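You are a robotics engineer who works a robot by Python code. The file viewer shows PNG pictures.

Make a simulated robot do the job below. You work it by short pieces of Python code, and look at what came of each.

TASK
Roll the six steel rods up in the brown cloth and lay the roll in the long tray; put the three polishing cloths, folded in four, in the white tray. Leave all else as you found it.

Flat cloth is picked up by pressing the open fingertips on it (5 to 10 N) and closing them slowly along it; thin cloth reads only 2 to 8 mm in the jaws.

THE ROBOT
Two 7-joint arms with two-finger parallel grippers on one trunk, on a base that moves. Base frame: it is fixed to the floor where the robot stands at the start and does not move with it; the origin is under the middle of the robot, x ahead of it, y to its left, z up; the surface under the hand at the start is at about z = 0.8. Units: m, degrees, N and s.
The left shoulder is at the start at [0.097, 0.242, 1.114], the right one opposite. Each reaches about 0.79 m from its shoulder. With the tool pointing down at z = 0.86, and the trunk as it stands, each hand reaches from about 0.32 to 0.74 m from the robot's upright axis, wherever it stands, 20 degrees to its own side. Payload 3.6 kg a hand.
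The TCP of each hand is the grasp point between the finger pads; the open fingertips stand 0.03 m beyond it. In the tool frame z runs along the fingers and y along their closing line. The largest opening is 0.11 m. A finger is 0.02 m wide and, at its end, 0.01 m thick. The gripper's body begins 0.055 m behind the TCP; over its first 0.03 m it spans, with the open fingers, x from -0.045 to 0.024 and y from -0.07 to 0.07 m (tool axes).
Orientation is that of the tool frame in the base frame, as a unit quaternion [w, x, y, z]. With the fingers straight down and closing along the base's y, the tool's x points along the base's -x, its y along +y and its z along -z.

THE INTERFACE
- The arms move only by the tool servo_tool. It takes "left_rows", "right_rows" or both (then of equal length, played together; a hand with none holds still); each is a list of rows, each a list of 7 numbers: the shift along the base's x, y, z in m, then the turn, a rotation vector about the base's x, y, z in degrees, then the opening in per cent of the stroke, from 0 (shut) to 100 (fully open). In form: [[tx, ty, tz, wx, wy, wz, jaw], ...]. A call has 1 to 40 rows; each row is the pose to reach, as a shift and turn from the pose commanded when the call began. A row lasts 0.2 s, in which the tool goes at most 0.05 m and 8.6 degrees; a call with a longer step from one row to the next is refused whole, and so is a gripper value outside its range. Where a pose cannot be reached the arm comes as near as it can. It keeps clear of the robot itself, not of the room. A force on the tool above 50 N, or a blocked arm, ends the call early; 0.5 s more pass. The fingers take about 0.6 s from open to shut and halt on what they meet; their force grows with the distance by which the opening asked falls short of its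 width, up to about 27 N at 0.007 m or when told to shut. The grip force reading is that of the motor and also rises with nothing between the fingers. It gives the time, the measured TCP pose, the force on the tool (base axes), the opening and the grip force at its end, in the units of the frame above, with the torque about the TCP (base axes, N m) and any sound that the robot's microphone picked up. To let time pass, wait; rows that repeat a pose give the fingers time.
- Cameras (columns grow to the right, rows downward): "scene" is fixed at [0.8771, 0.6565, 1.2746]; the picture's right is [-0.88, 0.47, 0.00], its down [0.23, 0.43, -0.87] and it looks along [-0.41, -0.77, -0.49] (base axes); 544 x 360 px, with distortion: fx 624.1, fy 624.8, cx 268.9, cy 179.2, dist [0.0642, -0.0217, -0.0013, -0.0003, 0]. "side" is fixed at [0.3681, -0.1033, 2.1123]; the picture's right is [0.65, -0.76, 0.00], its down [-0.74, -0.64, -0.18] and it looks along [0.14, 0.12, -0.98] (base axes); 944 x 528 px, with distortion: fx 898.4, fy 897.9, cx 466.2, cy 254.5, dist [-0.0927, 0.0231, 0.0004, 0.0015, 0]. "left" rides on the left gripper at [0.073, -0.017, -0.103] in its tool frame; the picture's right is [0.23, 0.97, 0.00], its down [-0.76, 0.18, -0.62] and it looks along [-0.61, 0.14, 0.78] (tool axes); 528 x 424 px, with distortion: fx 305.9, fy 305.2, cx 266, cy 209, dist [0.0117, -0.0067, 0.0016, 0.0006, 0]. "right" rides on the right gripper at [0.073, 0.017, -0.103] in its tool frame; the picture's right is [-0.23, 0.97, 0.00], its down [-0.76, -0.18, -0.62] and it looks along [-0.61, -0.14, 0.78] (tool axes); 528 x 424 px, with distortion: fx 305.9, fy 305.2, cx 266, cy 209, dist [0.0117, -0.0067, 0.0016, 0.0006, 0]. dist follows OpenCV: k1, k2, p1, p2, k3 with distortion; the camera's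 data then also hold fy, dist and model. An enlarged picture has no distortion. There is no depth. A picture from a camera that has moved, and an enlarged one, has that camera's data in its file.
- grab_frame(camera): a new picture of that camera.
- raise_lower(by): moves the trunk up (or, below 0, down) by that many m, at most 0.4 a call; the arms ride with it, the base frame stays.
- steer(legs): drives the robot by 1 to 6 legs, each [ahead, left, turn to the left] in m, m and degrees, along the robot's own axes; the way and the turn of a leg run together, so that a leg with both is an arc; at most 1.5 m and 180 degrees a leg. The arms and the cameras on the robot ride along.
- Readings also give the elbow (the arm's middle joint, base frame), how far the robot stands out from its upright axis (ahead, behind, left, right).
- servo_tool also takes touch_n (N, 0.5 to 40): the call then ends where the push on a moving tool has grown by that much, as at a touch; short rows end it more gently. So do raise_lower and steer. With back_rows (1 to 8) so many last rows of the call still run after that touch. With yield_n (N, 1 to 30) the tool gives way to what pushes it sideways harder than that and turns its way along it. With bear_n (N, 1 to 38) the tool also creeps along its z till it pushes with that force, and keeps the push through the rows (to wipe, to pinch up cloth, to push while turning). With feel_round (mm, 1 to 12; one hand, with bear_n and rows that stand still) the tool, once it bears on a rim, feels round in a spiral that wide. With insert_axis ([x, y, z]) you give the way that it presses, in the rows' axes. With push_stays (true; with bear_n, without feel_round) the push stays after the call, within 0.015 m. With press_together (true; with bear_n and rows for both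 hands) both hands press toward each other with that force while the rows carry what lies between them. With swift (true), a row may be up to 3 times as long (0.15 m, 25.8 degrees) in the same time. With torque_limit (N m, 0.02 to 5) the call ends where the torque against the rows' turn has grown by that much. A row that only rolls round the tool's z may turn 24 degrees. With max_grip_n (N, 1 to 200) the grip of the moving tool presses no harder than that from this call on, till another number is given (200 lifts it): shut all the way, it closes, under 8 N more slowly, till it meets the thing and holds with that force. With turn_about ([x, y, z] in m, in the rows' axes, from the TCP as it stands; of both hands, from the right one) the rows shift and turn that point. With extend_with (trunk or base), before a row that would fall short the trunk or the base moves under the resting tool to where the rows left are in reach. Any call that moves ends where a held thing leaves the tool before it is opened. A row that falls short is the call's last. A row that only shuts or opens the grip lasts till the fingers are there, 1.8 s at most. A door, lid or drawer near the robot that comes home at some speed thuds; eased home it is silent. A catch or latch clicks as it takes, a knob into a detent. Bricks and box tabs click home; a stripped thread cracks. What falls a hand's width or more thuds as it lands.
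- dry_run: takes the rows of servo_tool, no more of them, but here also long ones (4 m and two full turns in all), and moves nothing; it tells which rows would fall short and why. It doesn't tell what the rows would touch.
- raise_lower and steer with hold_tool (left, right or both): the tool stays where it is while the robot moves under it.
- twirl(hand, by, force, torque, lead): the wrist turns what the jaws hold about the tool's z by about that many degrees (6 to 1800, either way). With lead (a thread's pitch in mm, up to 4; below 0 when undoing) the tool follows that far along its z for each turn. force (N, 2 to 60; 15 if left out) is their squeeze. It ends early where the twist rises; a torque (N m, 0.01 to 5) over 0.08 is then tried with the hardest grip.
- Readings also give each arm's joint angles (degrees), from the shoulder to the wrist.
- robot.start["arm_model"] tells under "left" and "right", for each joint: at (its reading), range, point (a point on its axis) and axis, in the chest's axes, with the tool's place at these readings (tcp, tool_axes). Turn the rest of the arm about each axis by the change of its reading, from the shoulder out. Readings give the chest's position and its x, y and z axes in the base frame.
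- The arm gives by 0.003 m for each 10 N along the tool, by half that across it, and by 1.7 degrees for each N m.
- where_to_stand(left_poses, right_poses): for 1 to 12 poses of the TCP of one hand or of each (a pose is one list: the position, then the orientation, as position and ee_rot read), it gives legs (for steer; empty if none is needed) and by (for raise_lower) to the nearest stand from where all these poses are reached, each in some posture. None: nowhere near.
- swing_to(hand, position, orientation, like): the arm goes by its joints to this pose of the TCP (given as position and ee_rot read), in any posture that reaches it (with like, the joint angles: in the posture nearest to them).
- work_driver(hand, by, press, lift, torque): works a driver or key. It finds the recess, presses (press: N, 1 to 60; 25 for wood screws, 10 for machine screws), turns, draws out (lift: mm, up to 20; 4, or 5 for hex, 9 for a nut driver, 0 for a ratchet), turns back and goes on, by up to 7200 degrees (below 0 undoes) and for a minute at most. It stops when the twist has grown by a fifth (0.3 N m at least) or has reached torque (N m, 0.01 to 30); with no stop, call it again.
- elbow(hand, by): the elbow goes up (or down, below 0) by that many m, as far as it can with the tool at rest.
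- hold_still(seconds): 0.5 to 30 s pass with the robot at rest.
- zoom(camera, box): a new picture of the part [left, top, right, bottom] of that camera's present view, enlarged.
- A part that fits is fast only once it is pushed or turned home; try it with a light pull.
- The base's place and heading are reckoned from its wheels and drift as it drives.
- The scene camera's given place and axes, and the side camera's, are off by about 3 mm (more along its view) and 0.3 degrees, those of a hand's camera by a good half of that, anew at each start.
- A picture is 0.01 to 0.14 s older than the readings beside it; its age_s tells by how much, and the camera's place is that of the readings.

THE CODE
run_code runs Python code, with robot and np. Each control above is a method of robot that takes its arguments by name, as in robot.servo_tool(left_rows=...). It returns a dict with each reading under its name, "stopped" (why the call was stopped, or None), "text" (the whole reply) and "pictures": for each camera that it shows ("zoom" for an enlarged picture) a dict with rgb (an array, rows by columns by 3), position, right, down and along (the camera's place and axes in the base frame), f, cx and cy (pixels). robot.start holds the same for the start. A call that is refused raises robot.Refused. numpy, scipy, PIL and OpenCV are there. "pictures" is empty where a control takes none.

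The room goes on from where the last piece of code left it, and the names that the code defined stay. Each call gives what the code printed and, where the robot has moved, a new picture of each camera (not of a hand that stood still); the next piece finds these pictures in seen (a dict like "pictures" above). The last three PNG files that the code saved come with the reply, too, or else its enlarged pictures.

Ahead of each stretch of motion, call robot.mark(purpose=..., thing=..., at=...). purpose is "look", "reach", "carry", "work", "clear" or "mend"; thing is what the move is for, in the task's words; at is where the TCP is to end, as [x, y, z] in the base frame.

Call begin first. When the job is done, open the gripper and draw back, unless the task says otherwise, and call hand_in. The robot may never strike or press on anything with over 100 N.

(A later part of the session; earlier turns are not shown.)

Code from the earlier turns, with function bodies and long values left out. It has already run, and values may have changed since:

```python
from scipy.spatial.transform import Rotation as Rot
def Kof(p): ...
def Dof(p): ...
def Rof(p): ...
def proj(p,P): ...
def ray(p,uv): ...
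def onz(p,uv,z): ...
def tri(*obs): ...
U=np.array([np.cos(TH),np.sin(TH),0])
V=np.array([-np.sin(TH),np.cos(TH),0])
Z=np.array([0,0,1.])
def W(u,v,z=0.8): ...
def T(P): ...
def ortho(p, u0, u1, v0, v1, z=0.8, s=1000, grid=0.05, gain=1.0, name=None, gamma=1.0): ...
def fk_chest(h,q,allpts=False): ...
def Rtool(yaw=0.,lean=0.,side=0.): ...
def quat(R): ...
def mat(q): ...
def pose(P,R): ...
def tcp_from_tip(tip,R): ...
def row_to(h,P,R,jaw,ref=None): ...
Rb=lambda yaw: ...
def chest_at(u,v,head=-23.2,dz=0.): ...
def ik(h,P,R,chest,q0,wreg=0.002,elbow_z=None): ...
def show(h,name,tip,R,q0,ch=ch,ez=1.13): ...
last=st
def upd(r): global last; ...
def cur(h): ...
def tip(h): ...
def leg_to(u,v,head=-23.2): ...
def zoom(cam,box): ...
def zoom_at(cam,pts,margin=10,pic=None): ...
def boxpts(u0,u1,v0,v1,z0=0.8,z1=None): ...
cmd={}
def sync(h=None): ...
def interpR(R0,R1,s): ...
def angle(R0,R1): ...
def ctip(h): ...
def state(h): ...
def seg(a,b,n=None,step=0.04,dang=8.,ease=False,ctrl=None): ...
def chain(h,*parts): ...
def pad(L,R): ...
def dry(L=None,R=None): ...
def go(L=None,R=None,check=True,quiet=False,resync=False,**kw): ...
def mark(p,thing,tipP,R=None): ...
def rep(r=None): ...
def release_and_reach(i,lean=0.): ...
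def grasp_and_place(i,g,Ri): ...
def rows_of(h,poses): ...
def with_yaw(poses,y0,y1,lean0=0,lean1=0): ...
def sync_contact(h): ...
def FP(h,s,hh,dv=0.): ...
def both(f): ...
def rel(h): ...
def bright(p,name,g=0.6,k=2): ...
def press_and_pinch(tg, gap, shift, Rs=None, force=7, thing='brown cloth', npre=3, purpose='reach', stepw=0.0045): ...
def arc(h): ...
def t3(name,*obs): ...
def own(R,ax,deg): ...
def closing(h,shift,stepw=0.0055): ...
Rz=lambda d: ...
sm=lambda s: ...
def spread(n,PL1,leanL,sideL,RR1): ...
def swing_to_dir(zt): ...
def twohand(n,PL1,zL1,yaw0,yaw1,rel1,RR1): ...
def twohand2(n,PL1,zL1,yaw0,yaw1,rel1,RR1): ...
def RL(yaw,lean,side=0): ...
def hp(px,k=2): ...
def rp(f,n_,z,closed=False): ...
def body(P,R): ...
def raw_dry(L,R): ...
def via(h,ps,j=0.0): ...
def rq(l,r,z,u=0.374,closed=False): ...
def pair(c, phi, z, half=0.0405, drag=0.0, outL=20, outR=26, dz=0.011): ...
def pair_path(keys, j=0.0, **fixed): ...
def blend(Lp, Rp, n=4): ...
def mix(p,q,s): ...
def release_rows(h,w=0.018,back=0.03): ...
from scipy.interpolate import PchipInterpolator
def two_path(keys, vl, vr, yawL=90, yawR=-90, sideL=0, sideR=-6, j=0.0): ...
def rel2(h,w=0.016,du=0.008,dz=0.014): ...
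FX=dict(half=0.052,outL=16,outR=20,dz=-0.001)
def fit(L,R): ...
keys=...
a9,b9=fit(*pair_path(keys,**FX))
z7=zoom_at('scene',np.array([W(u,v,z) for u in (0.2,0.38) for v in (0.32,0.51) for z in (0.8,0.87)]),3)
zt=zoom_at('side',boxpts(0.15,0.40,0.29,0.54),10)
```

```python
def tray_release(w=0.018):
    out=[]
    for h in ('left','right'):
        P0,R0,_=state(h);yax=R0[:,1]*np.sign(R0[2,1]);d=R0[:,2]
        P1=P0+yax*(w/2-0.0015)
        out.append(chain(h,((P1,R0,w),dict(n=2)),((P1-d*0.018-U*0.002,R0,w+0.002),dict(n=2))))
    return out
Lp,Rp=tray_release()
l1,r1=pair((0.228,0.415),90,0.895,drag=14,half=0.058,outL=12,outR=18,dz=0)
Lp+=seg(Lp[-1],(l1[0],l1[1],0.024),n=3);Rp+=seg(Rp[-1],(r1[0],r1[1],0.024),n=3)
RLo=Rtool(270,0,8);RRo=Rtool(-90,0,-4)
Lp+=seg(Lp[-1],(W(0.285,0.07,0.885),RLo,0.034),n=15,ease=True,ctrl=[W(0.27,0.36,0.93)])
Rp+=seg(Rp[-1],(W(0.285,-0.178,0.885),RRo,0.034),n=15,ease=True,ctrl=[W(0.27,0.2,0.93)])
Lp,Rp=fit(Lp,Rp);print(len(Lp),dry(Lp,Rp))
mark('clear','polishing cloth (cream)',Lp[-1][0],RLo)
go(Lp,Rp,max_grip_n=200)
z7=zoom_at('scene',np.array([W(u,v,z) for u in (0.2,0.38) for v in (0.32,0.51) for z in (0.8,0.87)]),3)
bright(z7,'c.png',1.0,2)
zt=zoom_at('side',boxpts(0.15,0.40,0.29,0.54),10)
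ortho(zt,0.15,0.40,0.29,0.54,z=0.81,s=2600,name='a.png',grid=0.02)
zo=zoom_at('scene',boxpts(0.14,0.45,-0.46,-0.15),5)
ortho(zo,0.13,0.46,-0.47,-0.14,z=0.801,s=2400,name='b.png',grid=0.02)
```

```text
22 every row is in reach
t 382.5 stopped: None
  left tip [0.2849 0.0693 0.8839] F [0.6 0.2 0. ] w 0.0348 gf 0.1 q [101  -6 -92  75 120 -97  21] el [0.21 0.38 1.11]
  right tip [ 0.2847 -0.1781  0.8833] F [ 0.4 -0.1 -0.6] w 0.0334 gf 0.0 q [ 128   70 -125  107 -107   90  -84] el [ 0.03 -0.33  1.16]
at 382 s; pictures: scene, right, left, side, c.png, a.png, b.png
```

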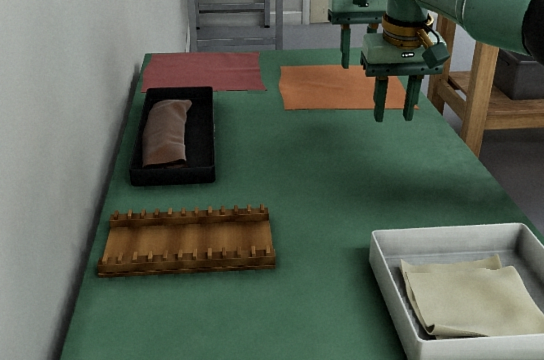

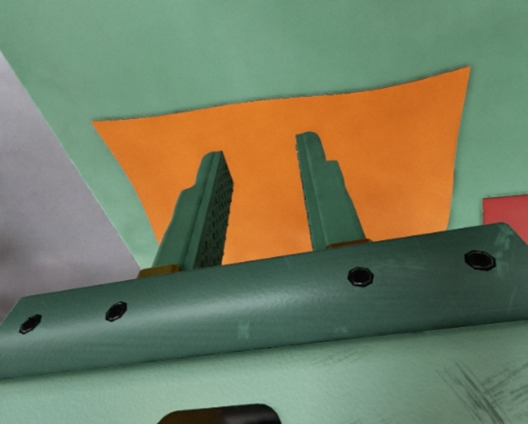

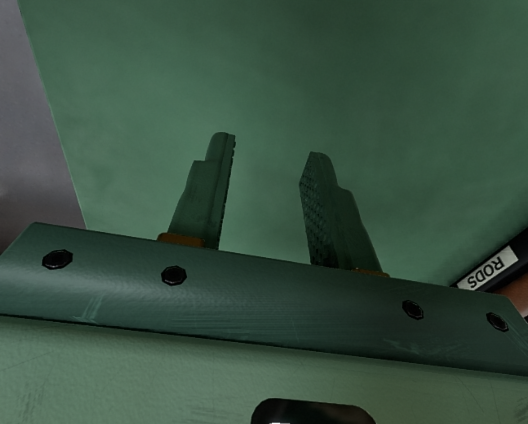

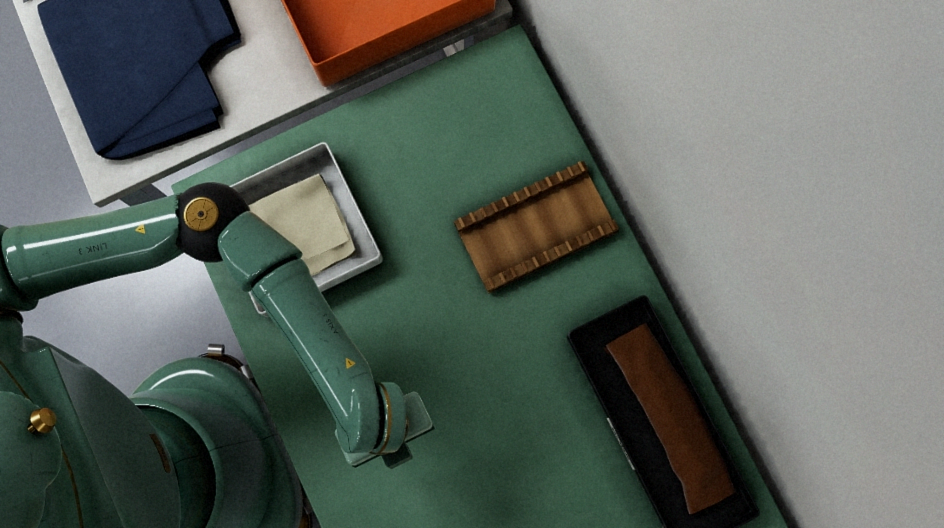

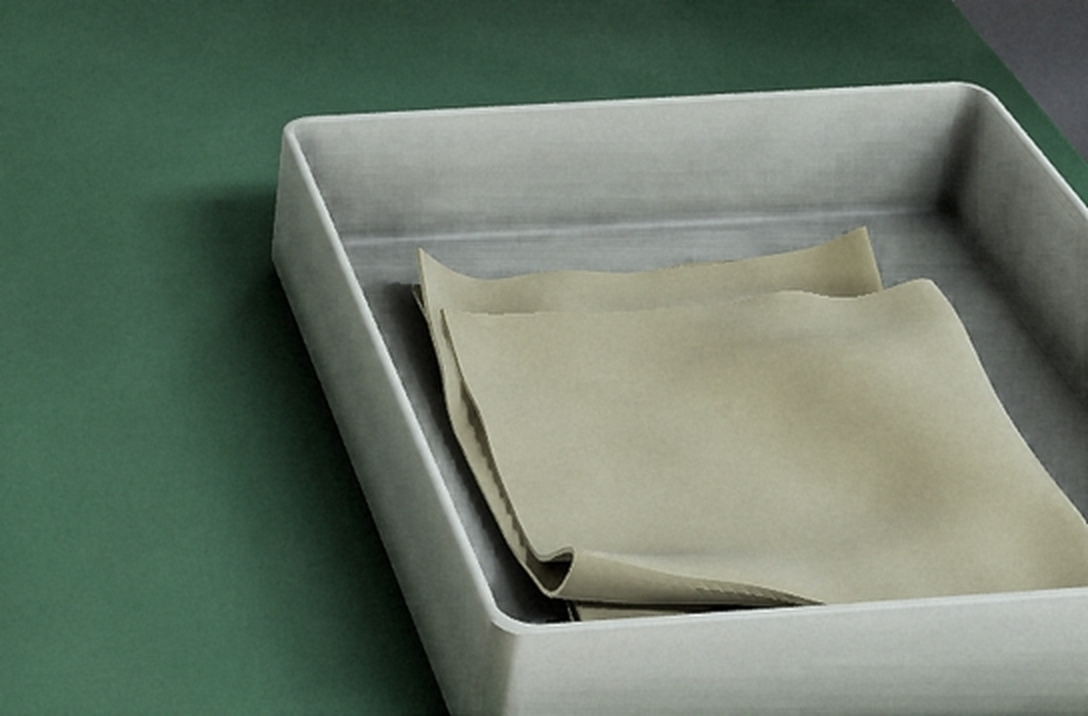

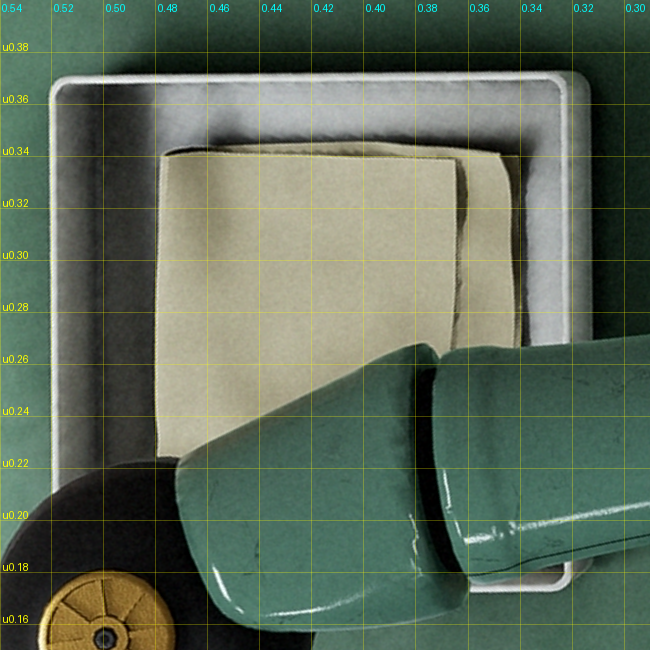

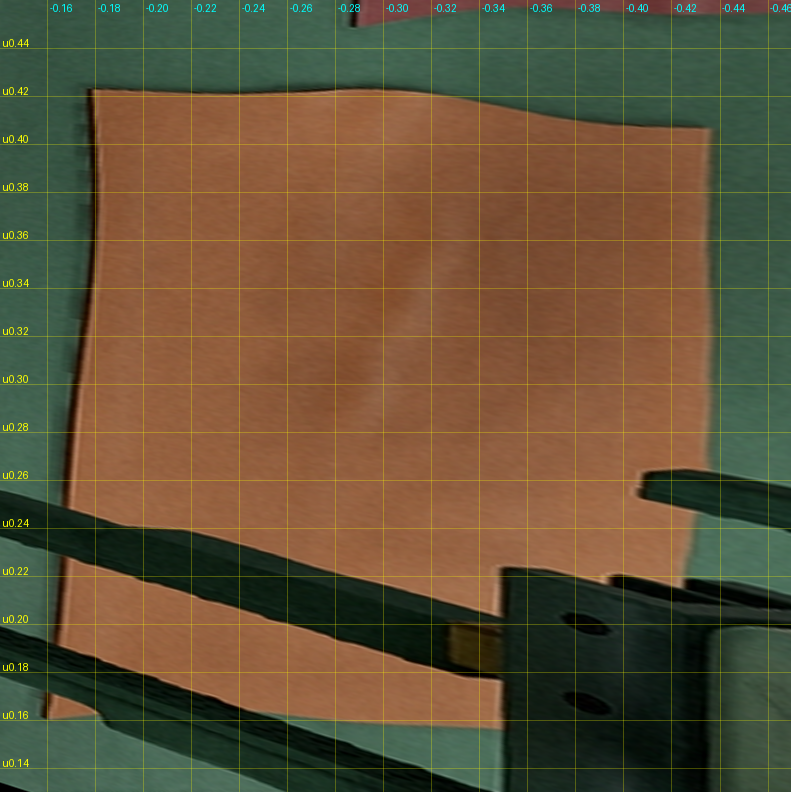

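```python
pr=seen['right']
print('orange far-left',T(onz(pr,(470,66),0.8015)),'near-left',T(onz(pr,(93,121),0.8015)),'mid',T(onz(pr,(280,98),0.8015)))
print([l for l in last['text'].split('\n') if l.startswith(('stands','robot x'))])
leg=leg_to(-0.186,0.0,-23.2);print(leg)
mark('reach','polishing cloth (orange): middles of its side edges',W(0.285,-0.13,0.885),RLo)
upd(robot.steer(legs=[leg]));sync();rep()
print([l for l in last['text'].split('\n') if l.startswith(('stands','robot x'))])
Lp=chain('left',((W(0.283,-0.183,0.85),Rtool(266.5,0,10),0.034),dict(n=3,ease=True)))
Rp=chain('right',((W(0.272,-0.422,0.85),Rtool(-93.5,0,-2),0.034),dict(n=3,ease=True)))
print(dry(Lp,Rp))
```

```text
orange far-left [ 0.4186 -0.1797  0.8015] near-left [ 0.1565 -0.158   0.8015] mid [ 0.2941 -0.1722  0.8015]
['robot x, y, heading: [-0.0963, 0.2612, -23.0]', 'stands out: [0.53, 0.3, 0.3, 0.6]']
[0.005057550910758531, -0.20215078232652506, -0.1999999999999993]
t 384.6 stopped: None
  left tip [ 0.289  -0.1386  0.8832] F [ 0.3 -0.3  0.1] w 0.0348 gf 0.0 q [101  -6 -92  76 120 -97  21] el [0.22 0.17 1.11]
  right tip [ 0.2872 -0.386   0.8834] F [ 0.3 -0.2 -0.3] w 0.0334 gf 0.1 q [ 128   70 -125  106 -107   90  -84] el [ 0.04 -0.53  1.16]
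['robot x, y, heading: [-0.1709, 0.0666, -23.5]', 'stands out: [0.53, 0.3, 0.3, 0.6]']
every row is in reach
at 385 s; pictures: scene, right, left, side
```

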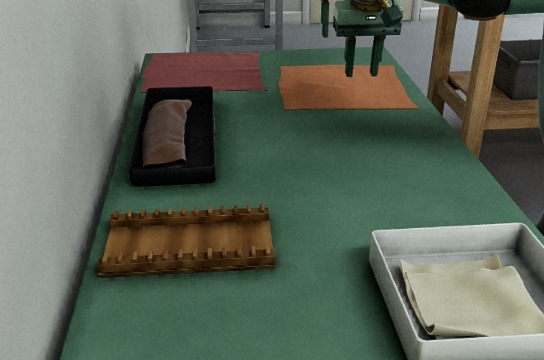

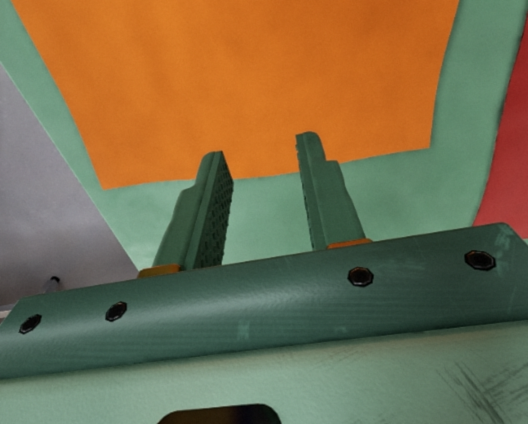

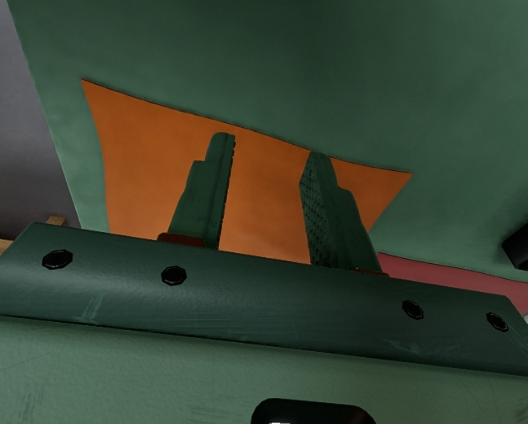

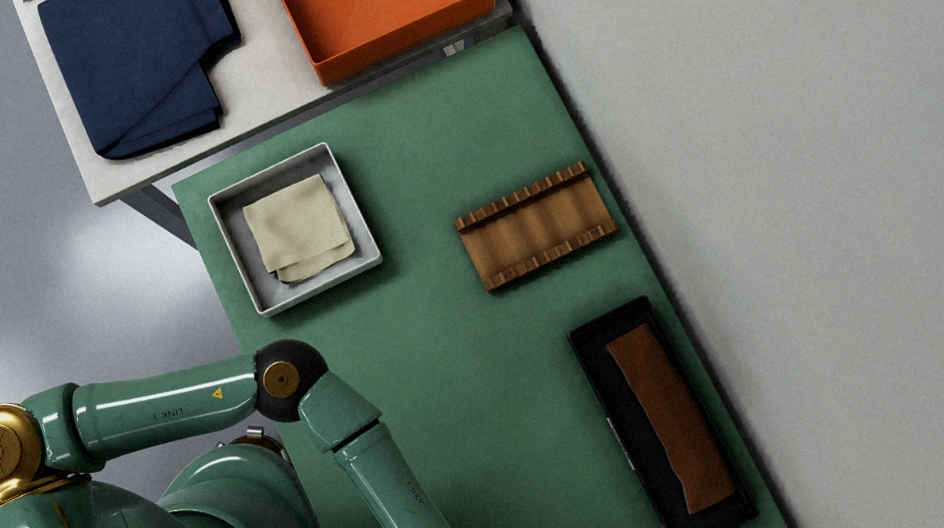

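```python
pl=seen['left'];pr=seen['right']
ortho(pl,0.13,0.46,-0.30,-0.12,z=0.8015,s=2600,name='a.png',grid=0.02,gamma=0.7)
ortho(pr,0.13,0.46,-0.48,-0.28,z=0.8015,s=2600,name='b.png',grid=0.02)
for n,p,px in (('NL',pl,(81,79)),('FL',pl,(412,173.5)),('ML',pl,(262,137)),('NR',pr,(104,189)),('FR',pr,(430,148)),('MR',pr,(265,176.5))):
    print(n,T(onz(p,px,0.8015)))
```

```text
NL [ 0.1633 -0.1632  0.8015]
FL [ 0.4224 -0.1837  0.8015]
ML [ 0.2924 -0.1787  0.8015]
NR [ 0.136  -0.4196  0.8015]
FR [ 0.3994 -0.4424  0.8015]
MR [ 0.2717 -0.4384  0.8015]
at 385 s; pictures: a.png, b.png
```

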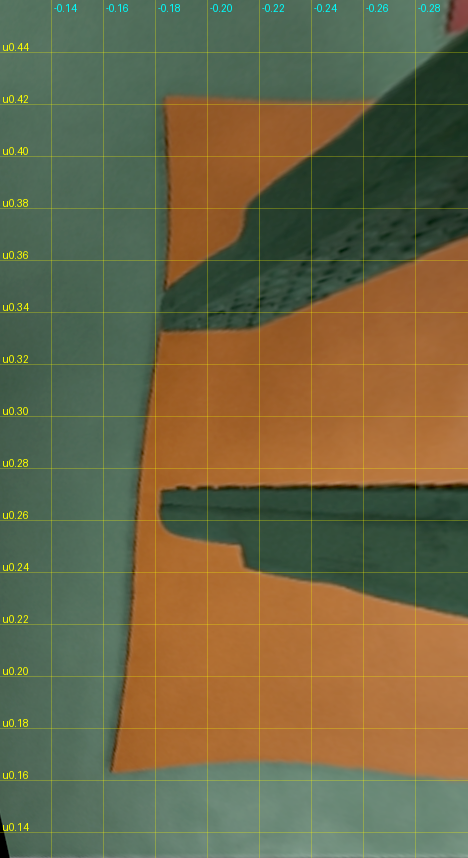

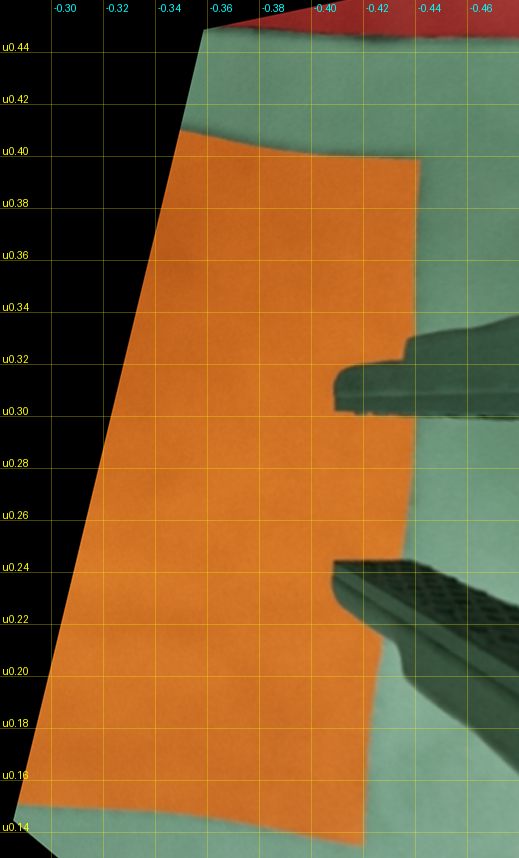

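```python
RLo=Rtool(265.2,0,0);RLo=Rot.from_rotvec(Z*np.radians(-4.8)).as_matrix()@Rtool(270,0,8)
RRo=Rot.from_rotvec(Z*np.radians(-4.8)).as_matrix()@Rtool(-90,0,-3)
Lp=chain('left',((W(0.282,-0.189,0.825),RLo,0.032),dict(n=4,ease=True,ctrl=[W(0.283,-0.185,0.875)])))
Rp=chain('right',((W(0.262,-0.4245,0.825),RRo,0.032),dict(n=4,ease=True,ctrl=[W(0.264,-0.42,0.875)])))
mark('reach','polishing cloth (orange): middles of its side edges',W(0.282,-0.189,0.802),RLo)
go(Lp,Rp,quiet=True)
press_and_pinch({'left':W(0.282,-0.189,0.8025),'right':W(0.262,-0.4245,0.803)},0.032,{'left':np.zeros(3),'right':np.zeros(3)},force=7,thing='polishing cloth (orange): middles of its side edges',npre=2,stepw=0.0058)
zo=zoom_at('scene',boxpts(0.14,0.45,-0.46,-0.15),5);bright(zo,'c.png',1.0,2)
```

```text
t 388.2 stopped: None
  left tip [ 0.2815 -0.1892  0.8013] F [0.6 0.1 7.8] w 0.0318 gf 0.0 q [ 90 -18 -94  59 110 -91   9] el [0.19 0.11 1.06]
  right tip [ 0.2615 -0.4234  0.8017] F [ 0.5 -0.3  5.8] w 0.0318 gf 0.1 q [ 114   75 -122  106 -113   80  -79] el [ 0.01 -0.54  1.12]
t 390.4 stopped: None
  left tip [ 0.2811 -0.1896  0.8013] F [-0.   0.5  8.2] w 0.0024 gf 19.0 q [ 90 -18 -94  59 110 -91   9] el [0.19 0.11 1.06]
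  right tip [ 0.2615 -0.4232  0.8017] F [ 0.1 -0.3  7.8] w 0.0024 gf 18.9 q [ 114   76 -122  106 -113   80  -79] el [ 0.01 -0.54  1.12]
at 390 s; pictures: scene, right, left, side, c.png
```

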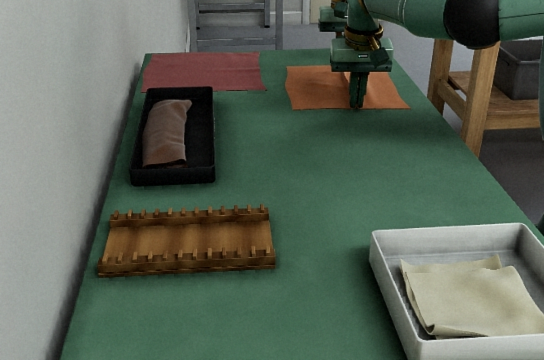

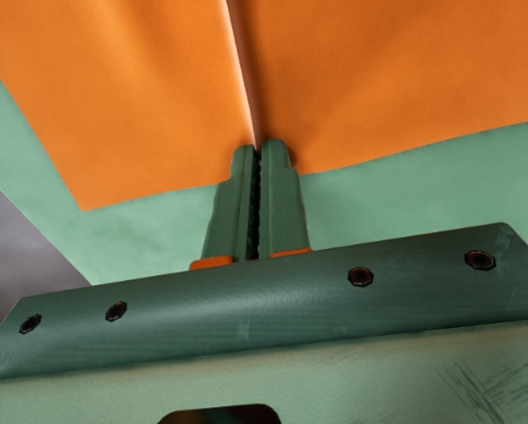

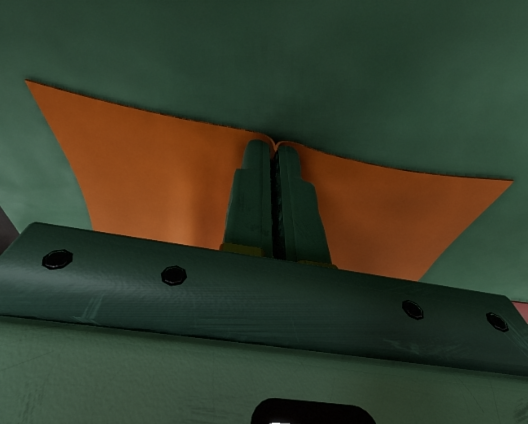

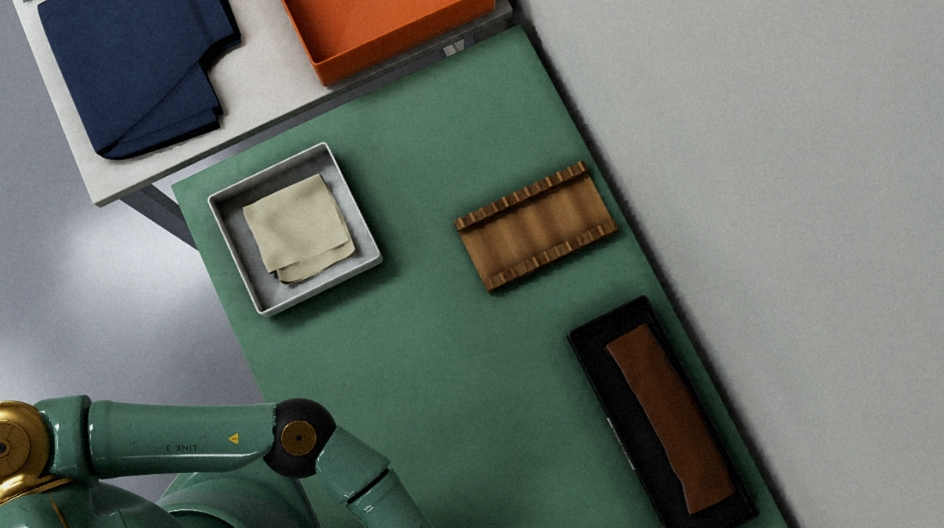

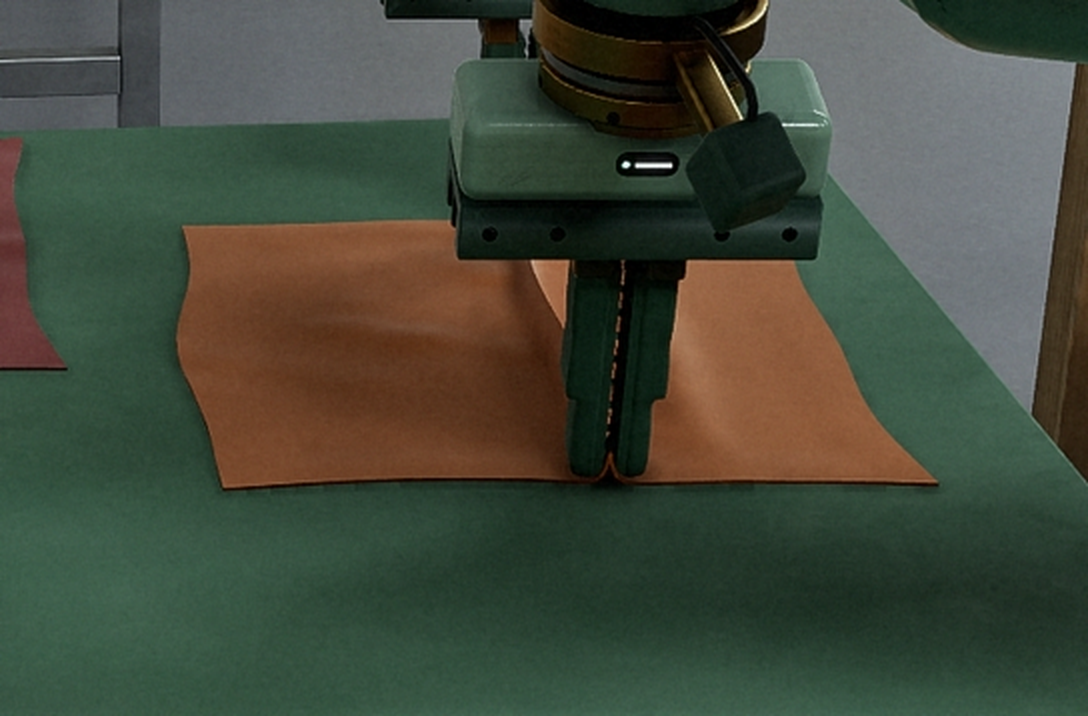

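```python
def line_path(keys,half,yawL=270,yawR=-90,sideL=8,sideR=-3,j=0.0):
    # keys: (u,v,psi,z,lean,n); psi turns the pair about z (0: hands side by side along v)
    K=np.array([k[:5] for k in keys],float);ts=np.r_[0,np.cumsum([k[5] for k in keys[1:]])]
    f=PchipInterpolator(ts,K,axis=0);L=[];R=[]
    for t in range(1,int(ts[-1])+1):
        u,v,psi,z,le=f(t);Q=Rot.from_rotvec(Z*np.radians(psi)).as_matrix();D=Q@Rot.from_rotvec(V*np.radians(le)).as_matrix();C=W(u,v,z);e=Q@V
        L.append((C+e*half,D@Rtool(yawL,0,sideL),j));R.append((C-e*half,D@Rtool(yawR,0,sideR),j))
    return L,R
c0=T((ctip('left')+ctip('right'))/2);half=np.linalg.norm(ctip('left')-ctip('right'))/2;print(c0,half)
a,b=line_path([(c0[0],c0[1],-4.8,0.801,0,0),(c0[0],c0[1],-4.8,0.812,0,2),(c0[0],c0[1]+0.005,-4,0.925,0,4),(0.22,-0.18,-1,0.958,5,4),(0.17,-0.067,0,0.955,10,4)],half+0.0003)
a,b=fit(a,b);print(len(a),dry(a,b))
mark('work','polishing cloth (orange): first fold, lifted by its middle line',a[-1][0],a[-1][1])
go(a,b,max_grip_n=22)
z7=zoom_at('scene',np.array([W(u,v,z) for u in (0.13,0.22) for v in (-0.2,0.07) for z in (0.8,0.98)]),3)
bright(z7,'c.png',0.9,2)
```

```text
[ 0.2713 -0.3065  0.7991] 0.11706517005860084
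14 every row is in reach
t 393.7 stopped: None
  left tip [0.1697 0.051  0.9544] F [ 0.3 -0.7  0. ] w 0.0024 gf 19.1 q [ 109   31  -87  123  140 -101   35] el [0.19 0.37 1.15]
  right tip [ 0.1693 -0.1853  0.9544] F [ 0.9  0.5 -0.6] w 0.0024 gf 18.1 q [ 123   51 -102  131  -98  101  -44] el [ 0.12 -0.47  1.19]
at 394 s; pictures: scene, right, left, side, c.png
```

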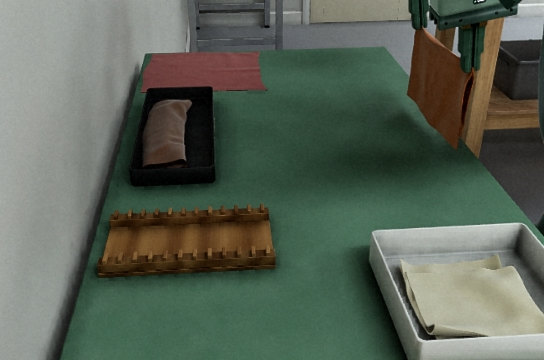

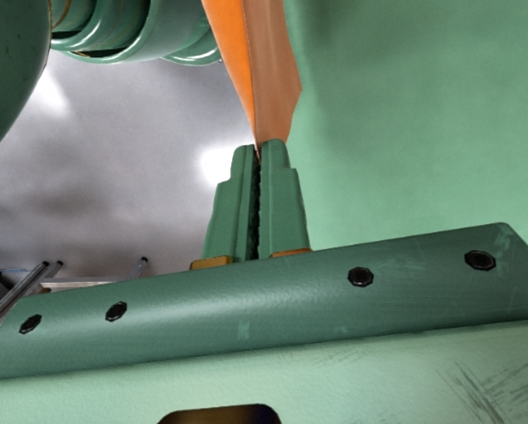

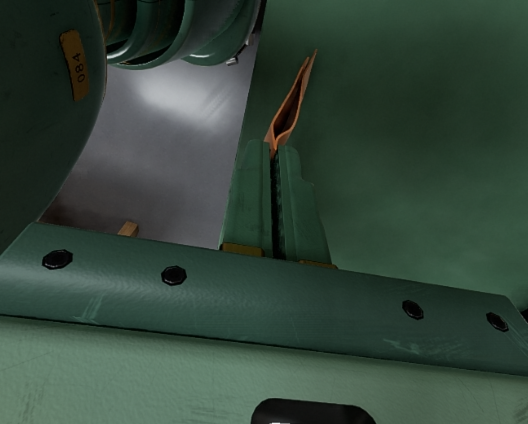

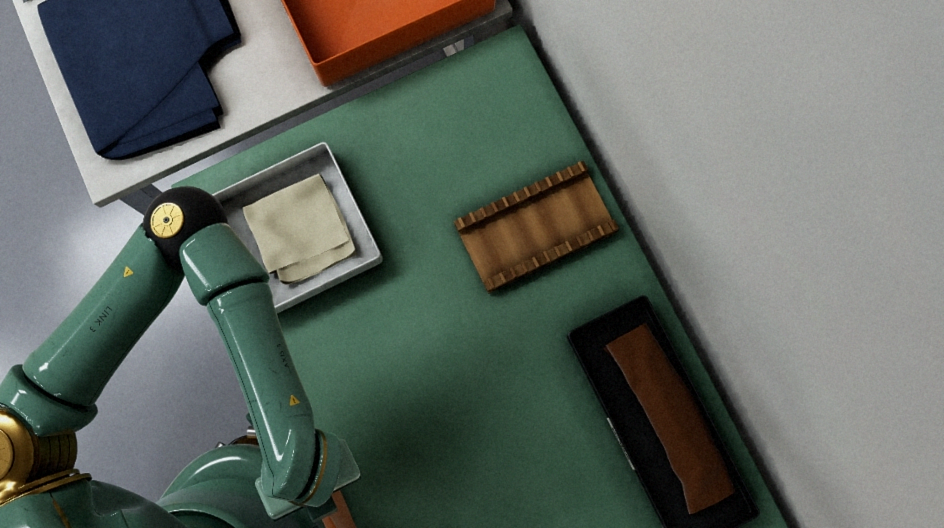

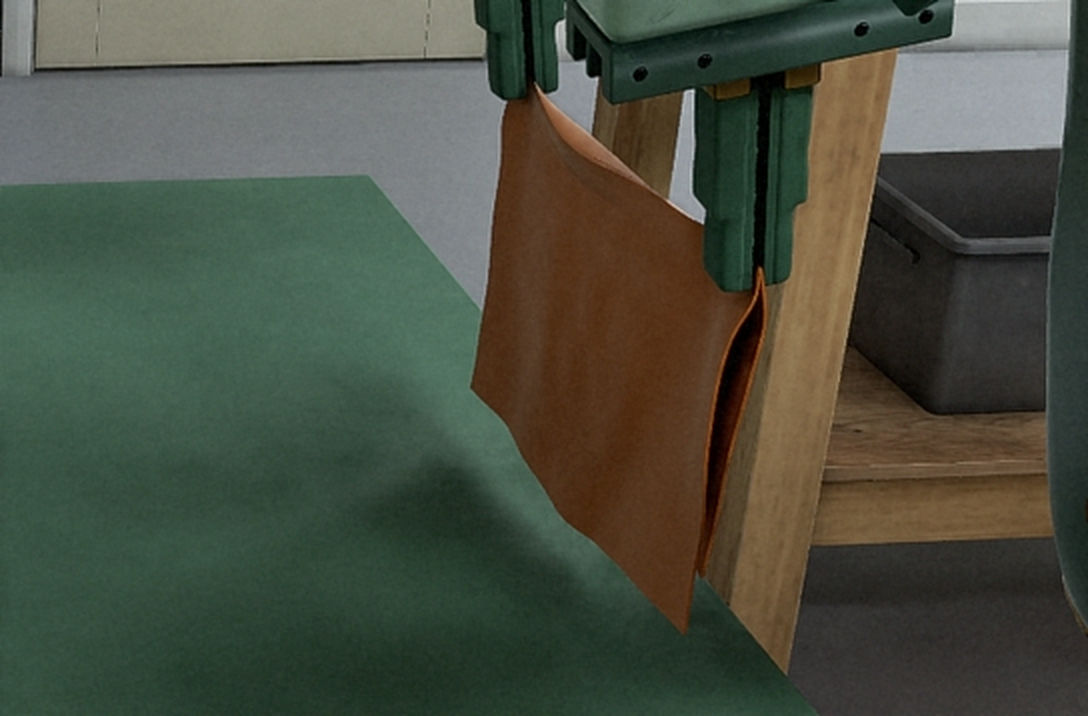

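```python
mark('carry','polishing cloth (orange): to the free part of the table',W(0.17,0.25,0.955),cmd['left'][1])
upd(robot.steer(legs=[leg_to(-0.186,0.198,-23.2)]));sync()
print([l for l in last['text'].split('\n') if l.startswith(('stands','robot x'))])
c0=T((tip('left')+tip('right'))/2);e=T(tip('left')-tip('right'));psi0=-np.degrees(np.arctan2(e[0],e[1]));print(c0,psi0,np.linalg.norm(e)/2)
for le,uf in ((36,0.325),(36,0.315),(33,0.312)):
    a,b=line_path([(c0[0],c0[1],psi0,0.955,10,0),(uf-0.14,0.133,0,0.928,16,2),(uf-0.10,0.133,0,0.895,0.65*le,2),(uf-0.048,0.133,0,0.851,0.9*le,3),(uf,0.133,0,0.8135,le,4)],half+0.0003)
    a,b=fit(a,b);t=dry(a,b);print(le,uf,t[:200])
    if 'short' not in t: break
mark('work','polishing cloth (orange): lay the halved cloth flat',a[-1][0],a[-1][1])
go(a,b)
zb=zoom_at('side',boxpts(0.15,0.37,-0.03,0.29),10)
ortho(zb,0.15,0.37,-0.03,0.29,z=0.803,s=2800,name='b.png',grid=0.02)
```

```text
['robot x, y, heading: [-0.0927, 0.2516, -23.2]', 'stands out: [0.45, 0.3, 0.44, 0.53]']
[0.1663 0.1361 0.9544] 0.11211285671749642 0.11771558567049747
36 0.325 every row is in reach
t 399.3 stopped: None
  left tip [0.3252 0.2517 0.8134] F [ 0.3 -0.6  0.1] w 0.0024 gf 19.2 q [  89    5  -89   43  156 -129   -2] el [0.21 0.44 1.04]
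  right tip [0.3247 0.0173 0.8135] F [ 2.5 -0.  -0.9] w 0.0024 gf 17.8 q [ 102   18 -118   54  -91  118  -99] el [ 0.21 -0.12  1.1 ]
at 399 s; pictures: scene, right, left, side, b.png
```

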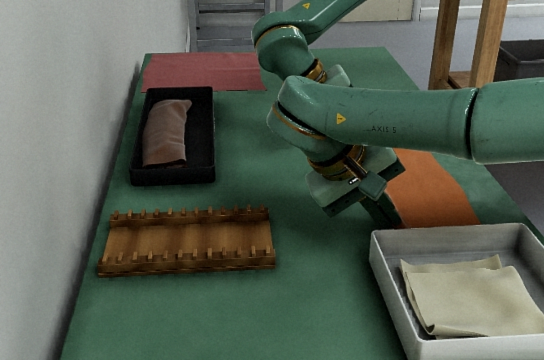

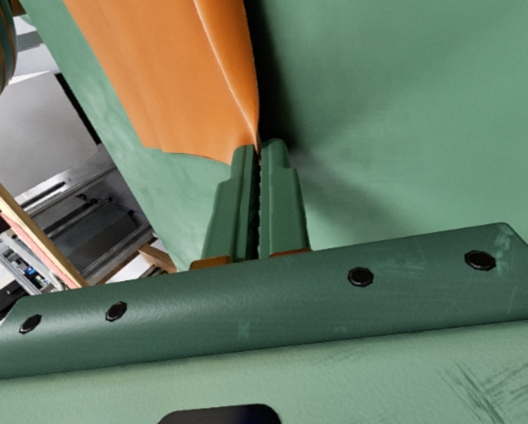

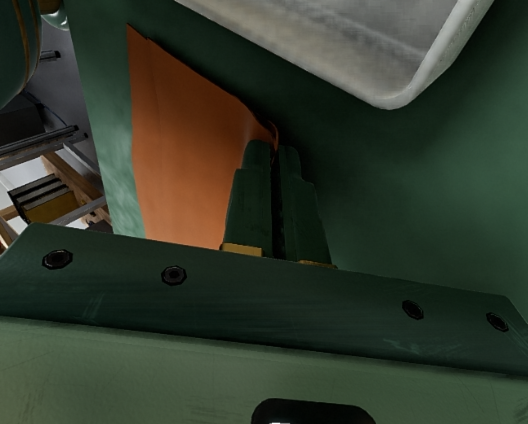

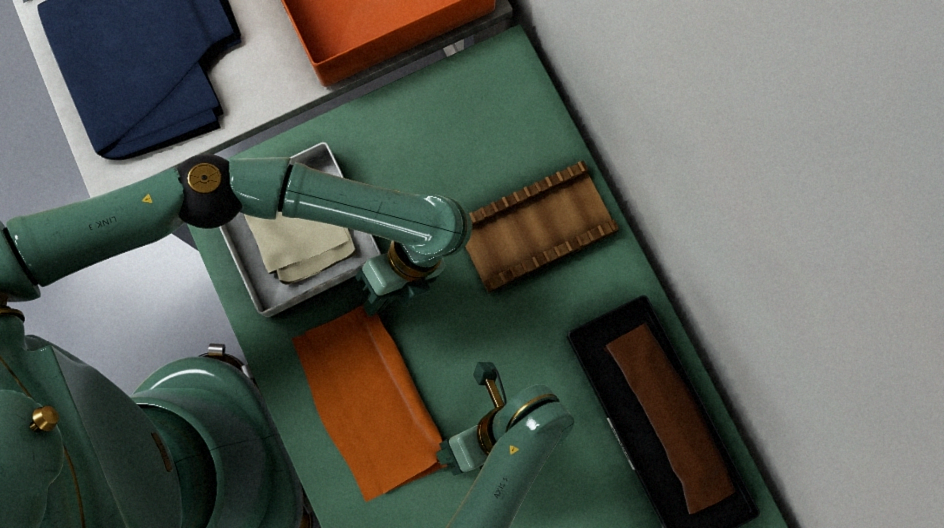

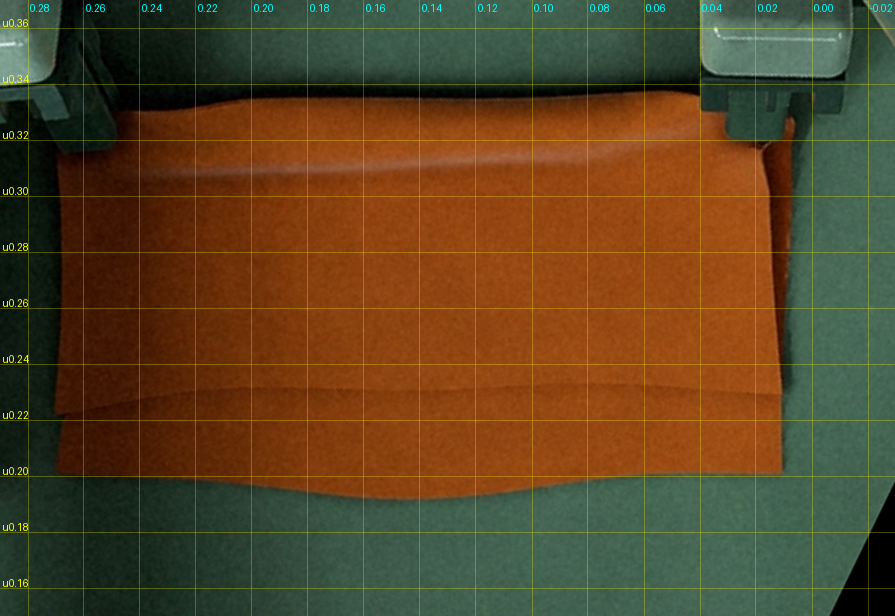

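```python
def to_middle(uC,uD,v,name):
    RLe=Rtool(180,17,0);RRe=Rtool(180,-20,0)
    Lp,P1=rel2('left');Rp,P2=rel2('right')
    Q=Rot.from_rotvec(-V*np.radians(8)).as_matrix()
    Lp+=seg(Lp[-1],(P1+U*0.014+Z*0.022,Q@Lp[-1][1],0.02),n=2)
    Rp+=seg(Rp[-1],(P2+U*0.014+Z*0.022,Q@Rp[-1][1],0.02),n=2)
    Lp+=seg(Lp[-1],(W(uC,v,0.845),RLe,0.04),n=15,ease=True,ctrl=[W(uC+0.012,v+0.08,0.88)])
    Rp+=seg(Rp[-1],(W(uD,v,0.845),RRe,0.04),n=17,ease=True,ctrl=[W(0.28,v-0.115,0.90),W(uD-0.005,v-0.035,0.88)])
    Lp,Rp=fit(Lp,Rp)
    mark('reach',name+': middle line, for the second fold',Lp[-1][0],RLe)
    go(Lp,Rp,max_grip_n=200)
    zb=zoom_at('side',boxpts(0.15,0.37,-0.03,0.29),10)
    ortho(zb,0.15,0.37,-0.03,0.29,z=0.803,s=2800,name='b.png',grid=0.02)
    pl=robot.grab_frame(camera='left')['pictures']['left'];pr=robot.grab_frame(camera='right')['pictures']['right']
    ortho(pl,0.15,0.37,-0.03,0.29,z=0.803,s=2800,name='a.png',grid=0.02,gamma=0.7)
    ortho(pr,0.15,0.37,-0.03,0.29,z=0.803,s=2800,name='c.png',grid=0.02,gamma=1.2)
to_middle(0.33,0.229,0.137,'polishing cloth (orange)')
```

```text
t 404.1 stopped: None
  left tip [0.3293 0.1376 0.8454] F [ 0.4 -0.4  0. ] w 0.0384 gf 0.0 q [  86  -11  -68   46  124 -134  -74] el [0.2  0.35 1.04]
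  right tip [0.2291 0.1382 0.8453] F [-1.1 -0.5 -0.3] w 0.0394 gf 0.1 q [ 105   23 -106  129 -148  100   79] el [ 0.21 -0.14  1.12]
at 404 s; pictures: scene, right, left, side, b.png, a.png, c.png
```

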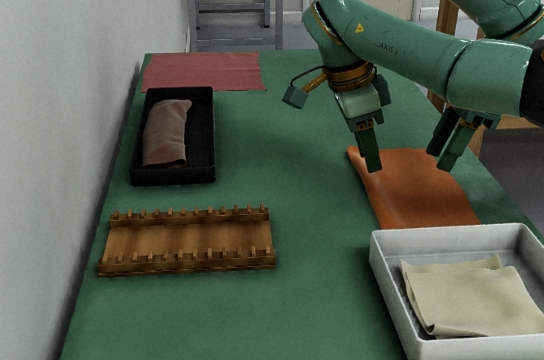

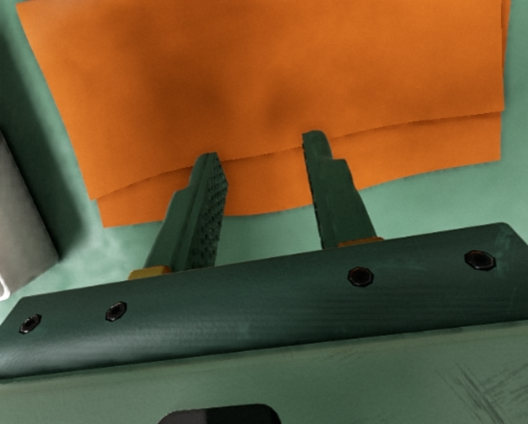

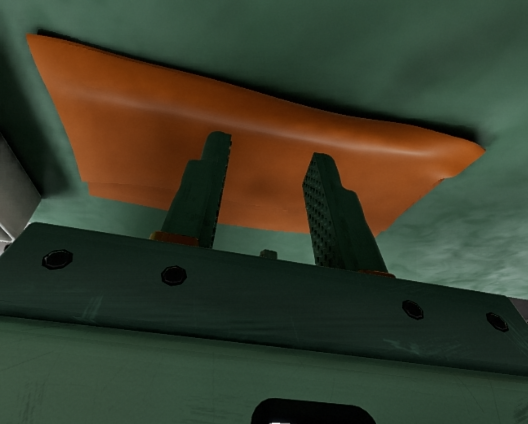

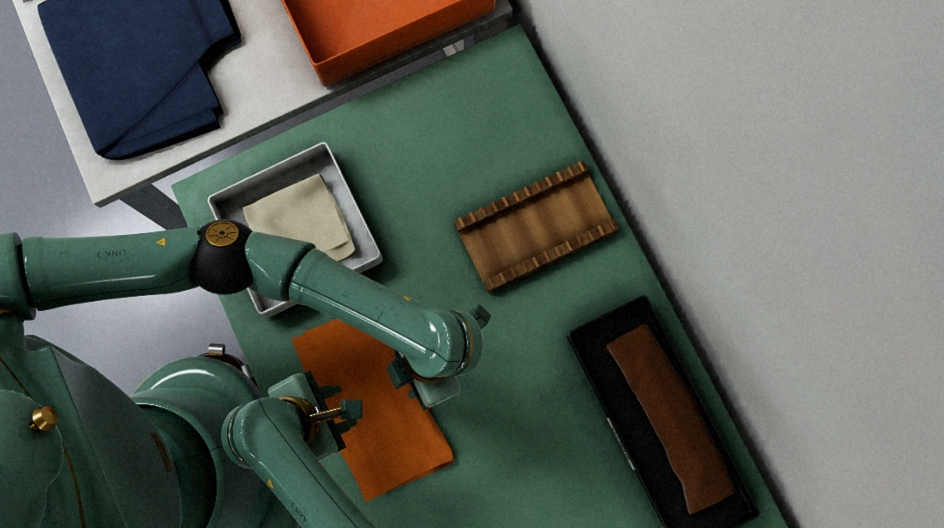

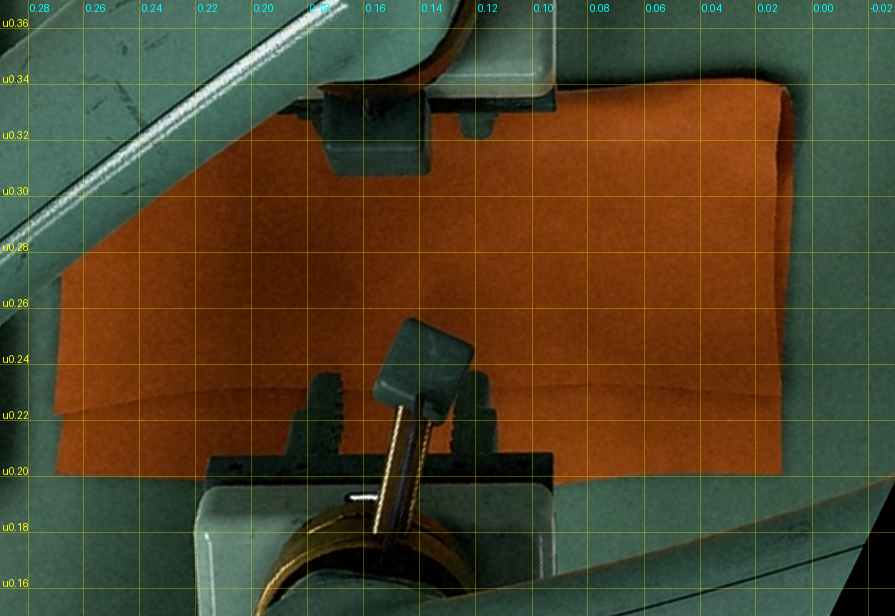

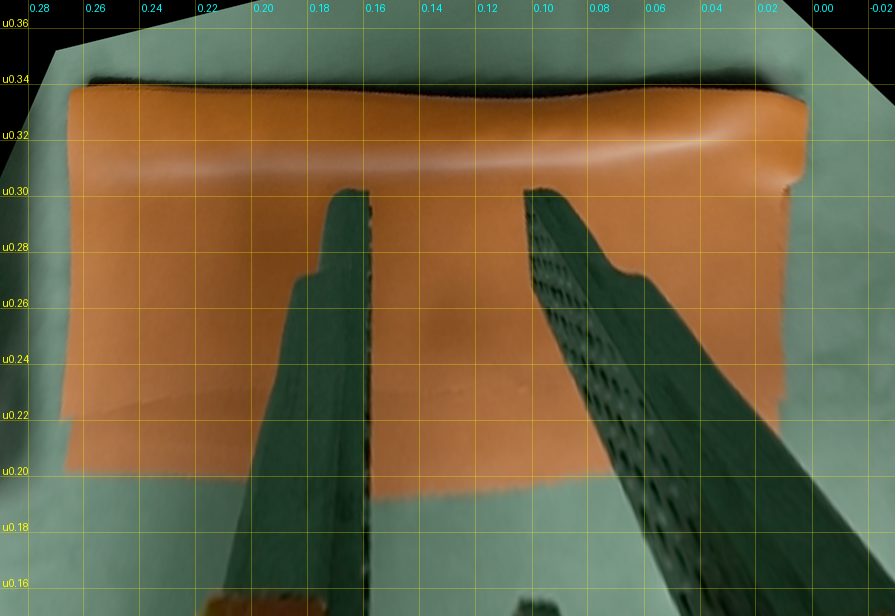

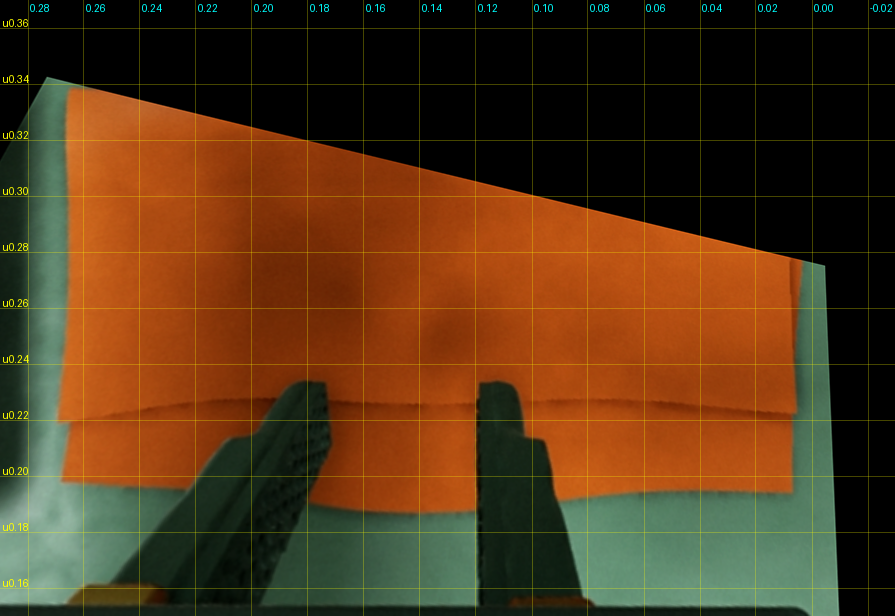

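```python
RLe=Rtool(179,17,0);RRe=Rtool(179,-20,0)
press_and_pinch({'left':W(0.3295,0.1325,0.805),'right':W(0.2265,0.1345,0.8035)},0.04,{'left':np.zeros(3),'right':np.zeros(3)},Rs={'left':RLe,'right':RRe},force=7,thing='polishing cloth (orange): middle line, for the second fold',npre=3,stepw=0.0062)
zb=zoom_at('side',boxpts(0.15,0.37,-0.03,0.29),10)
ortho(zb,0.15,0.37,-0.03,0.29,z=0.803,s=2800,name='b.png',grid=0.02)
z7=zoom_at('scene',np.array([W(u,v,z) for u in (0.17,0.36) for v in (0.0,0.27) for z in (0.8,0.84)]),3)
bright(z7,'c.png',0.9,2)
```

```text
t 406.9 stopped: None
  left tip [0.3264 0.1334 0.8014] F [ 1.2 -0.5  8.8] w 0.0384 gf 0.0 q [  81  -14  -67   41  115 -128  -83] el [0.19 0.34 1.02]
  right tip [0.2272 0.1357 0.8045] F [-1.8 -0.8  6.7] w 0.0394 gf 0.2 q [ 101   22 -111  127 -154   97   84] el [ 0.21 -0.13  1.1 ]
t 414.1 stopped: None
  left tip [0.3258 0.133  0.8013] F [1.7 0.7 7.7] w 0.0 gf 3.3 q [  81  -13  -67   42  115 -128  -83] el [0.19 0.34 1.02]
  right tip [0.2276 0.1362 0.8045] F [-1.6 -1.4  6.4] w 0.0036 gf 27.3 q [ 101   22 -111  127 -153   97   84] el [ 0.21 -0.13  1.1 ]
at 414 s; pictures: scene, right, left, side, b.png, c.png
```

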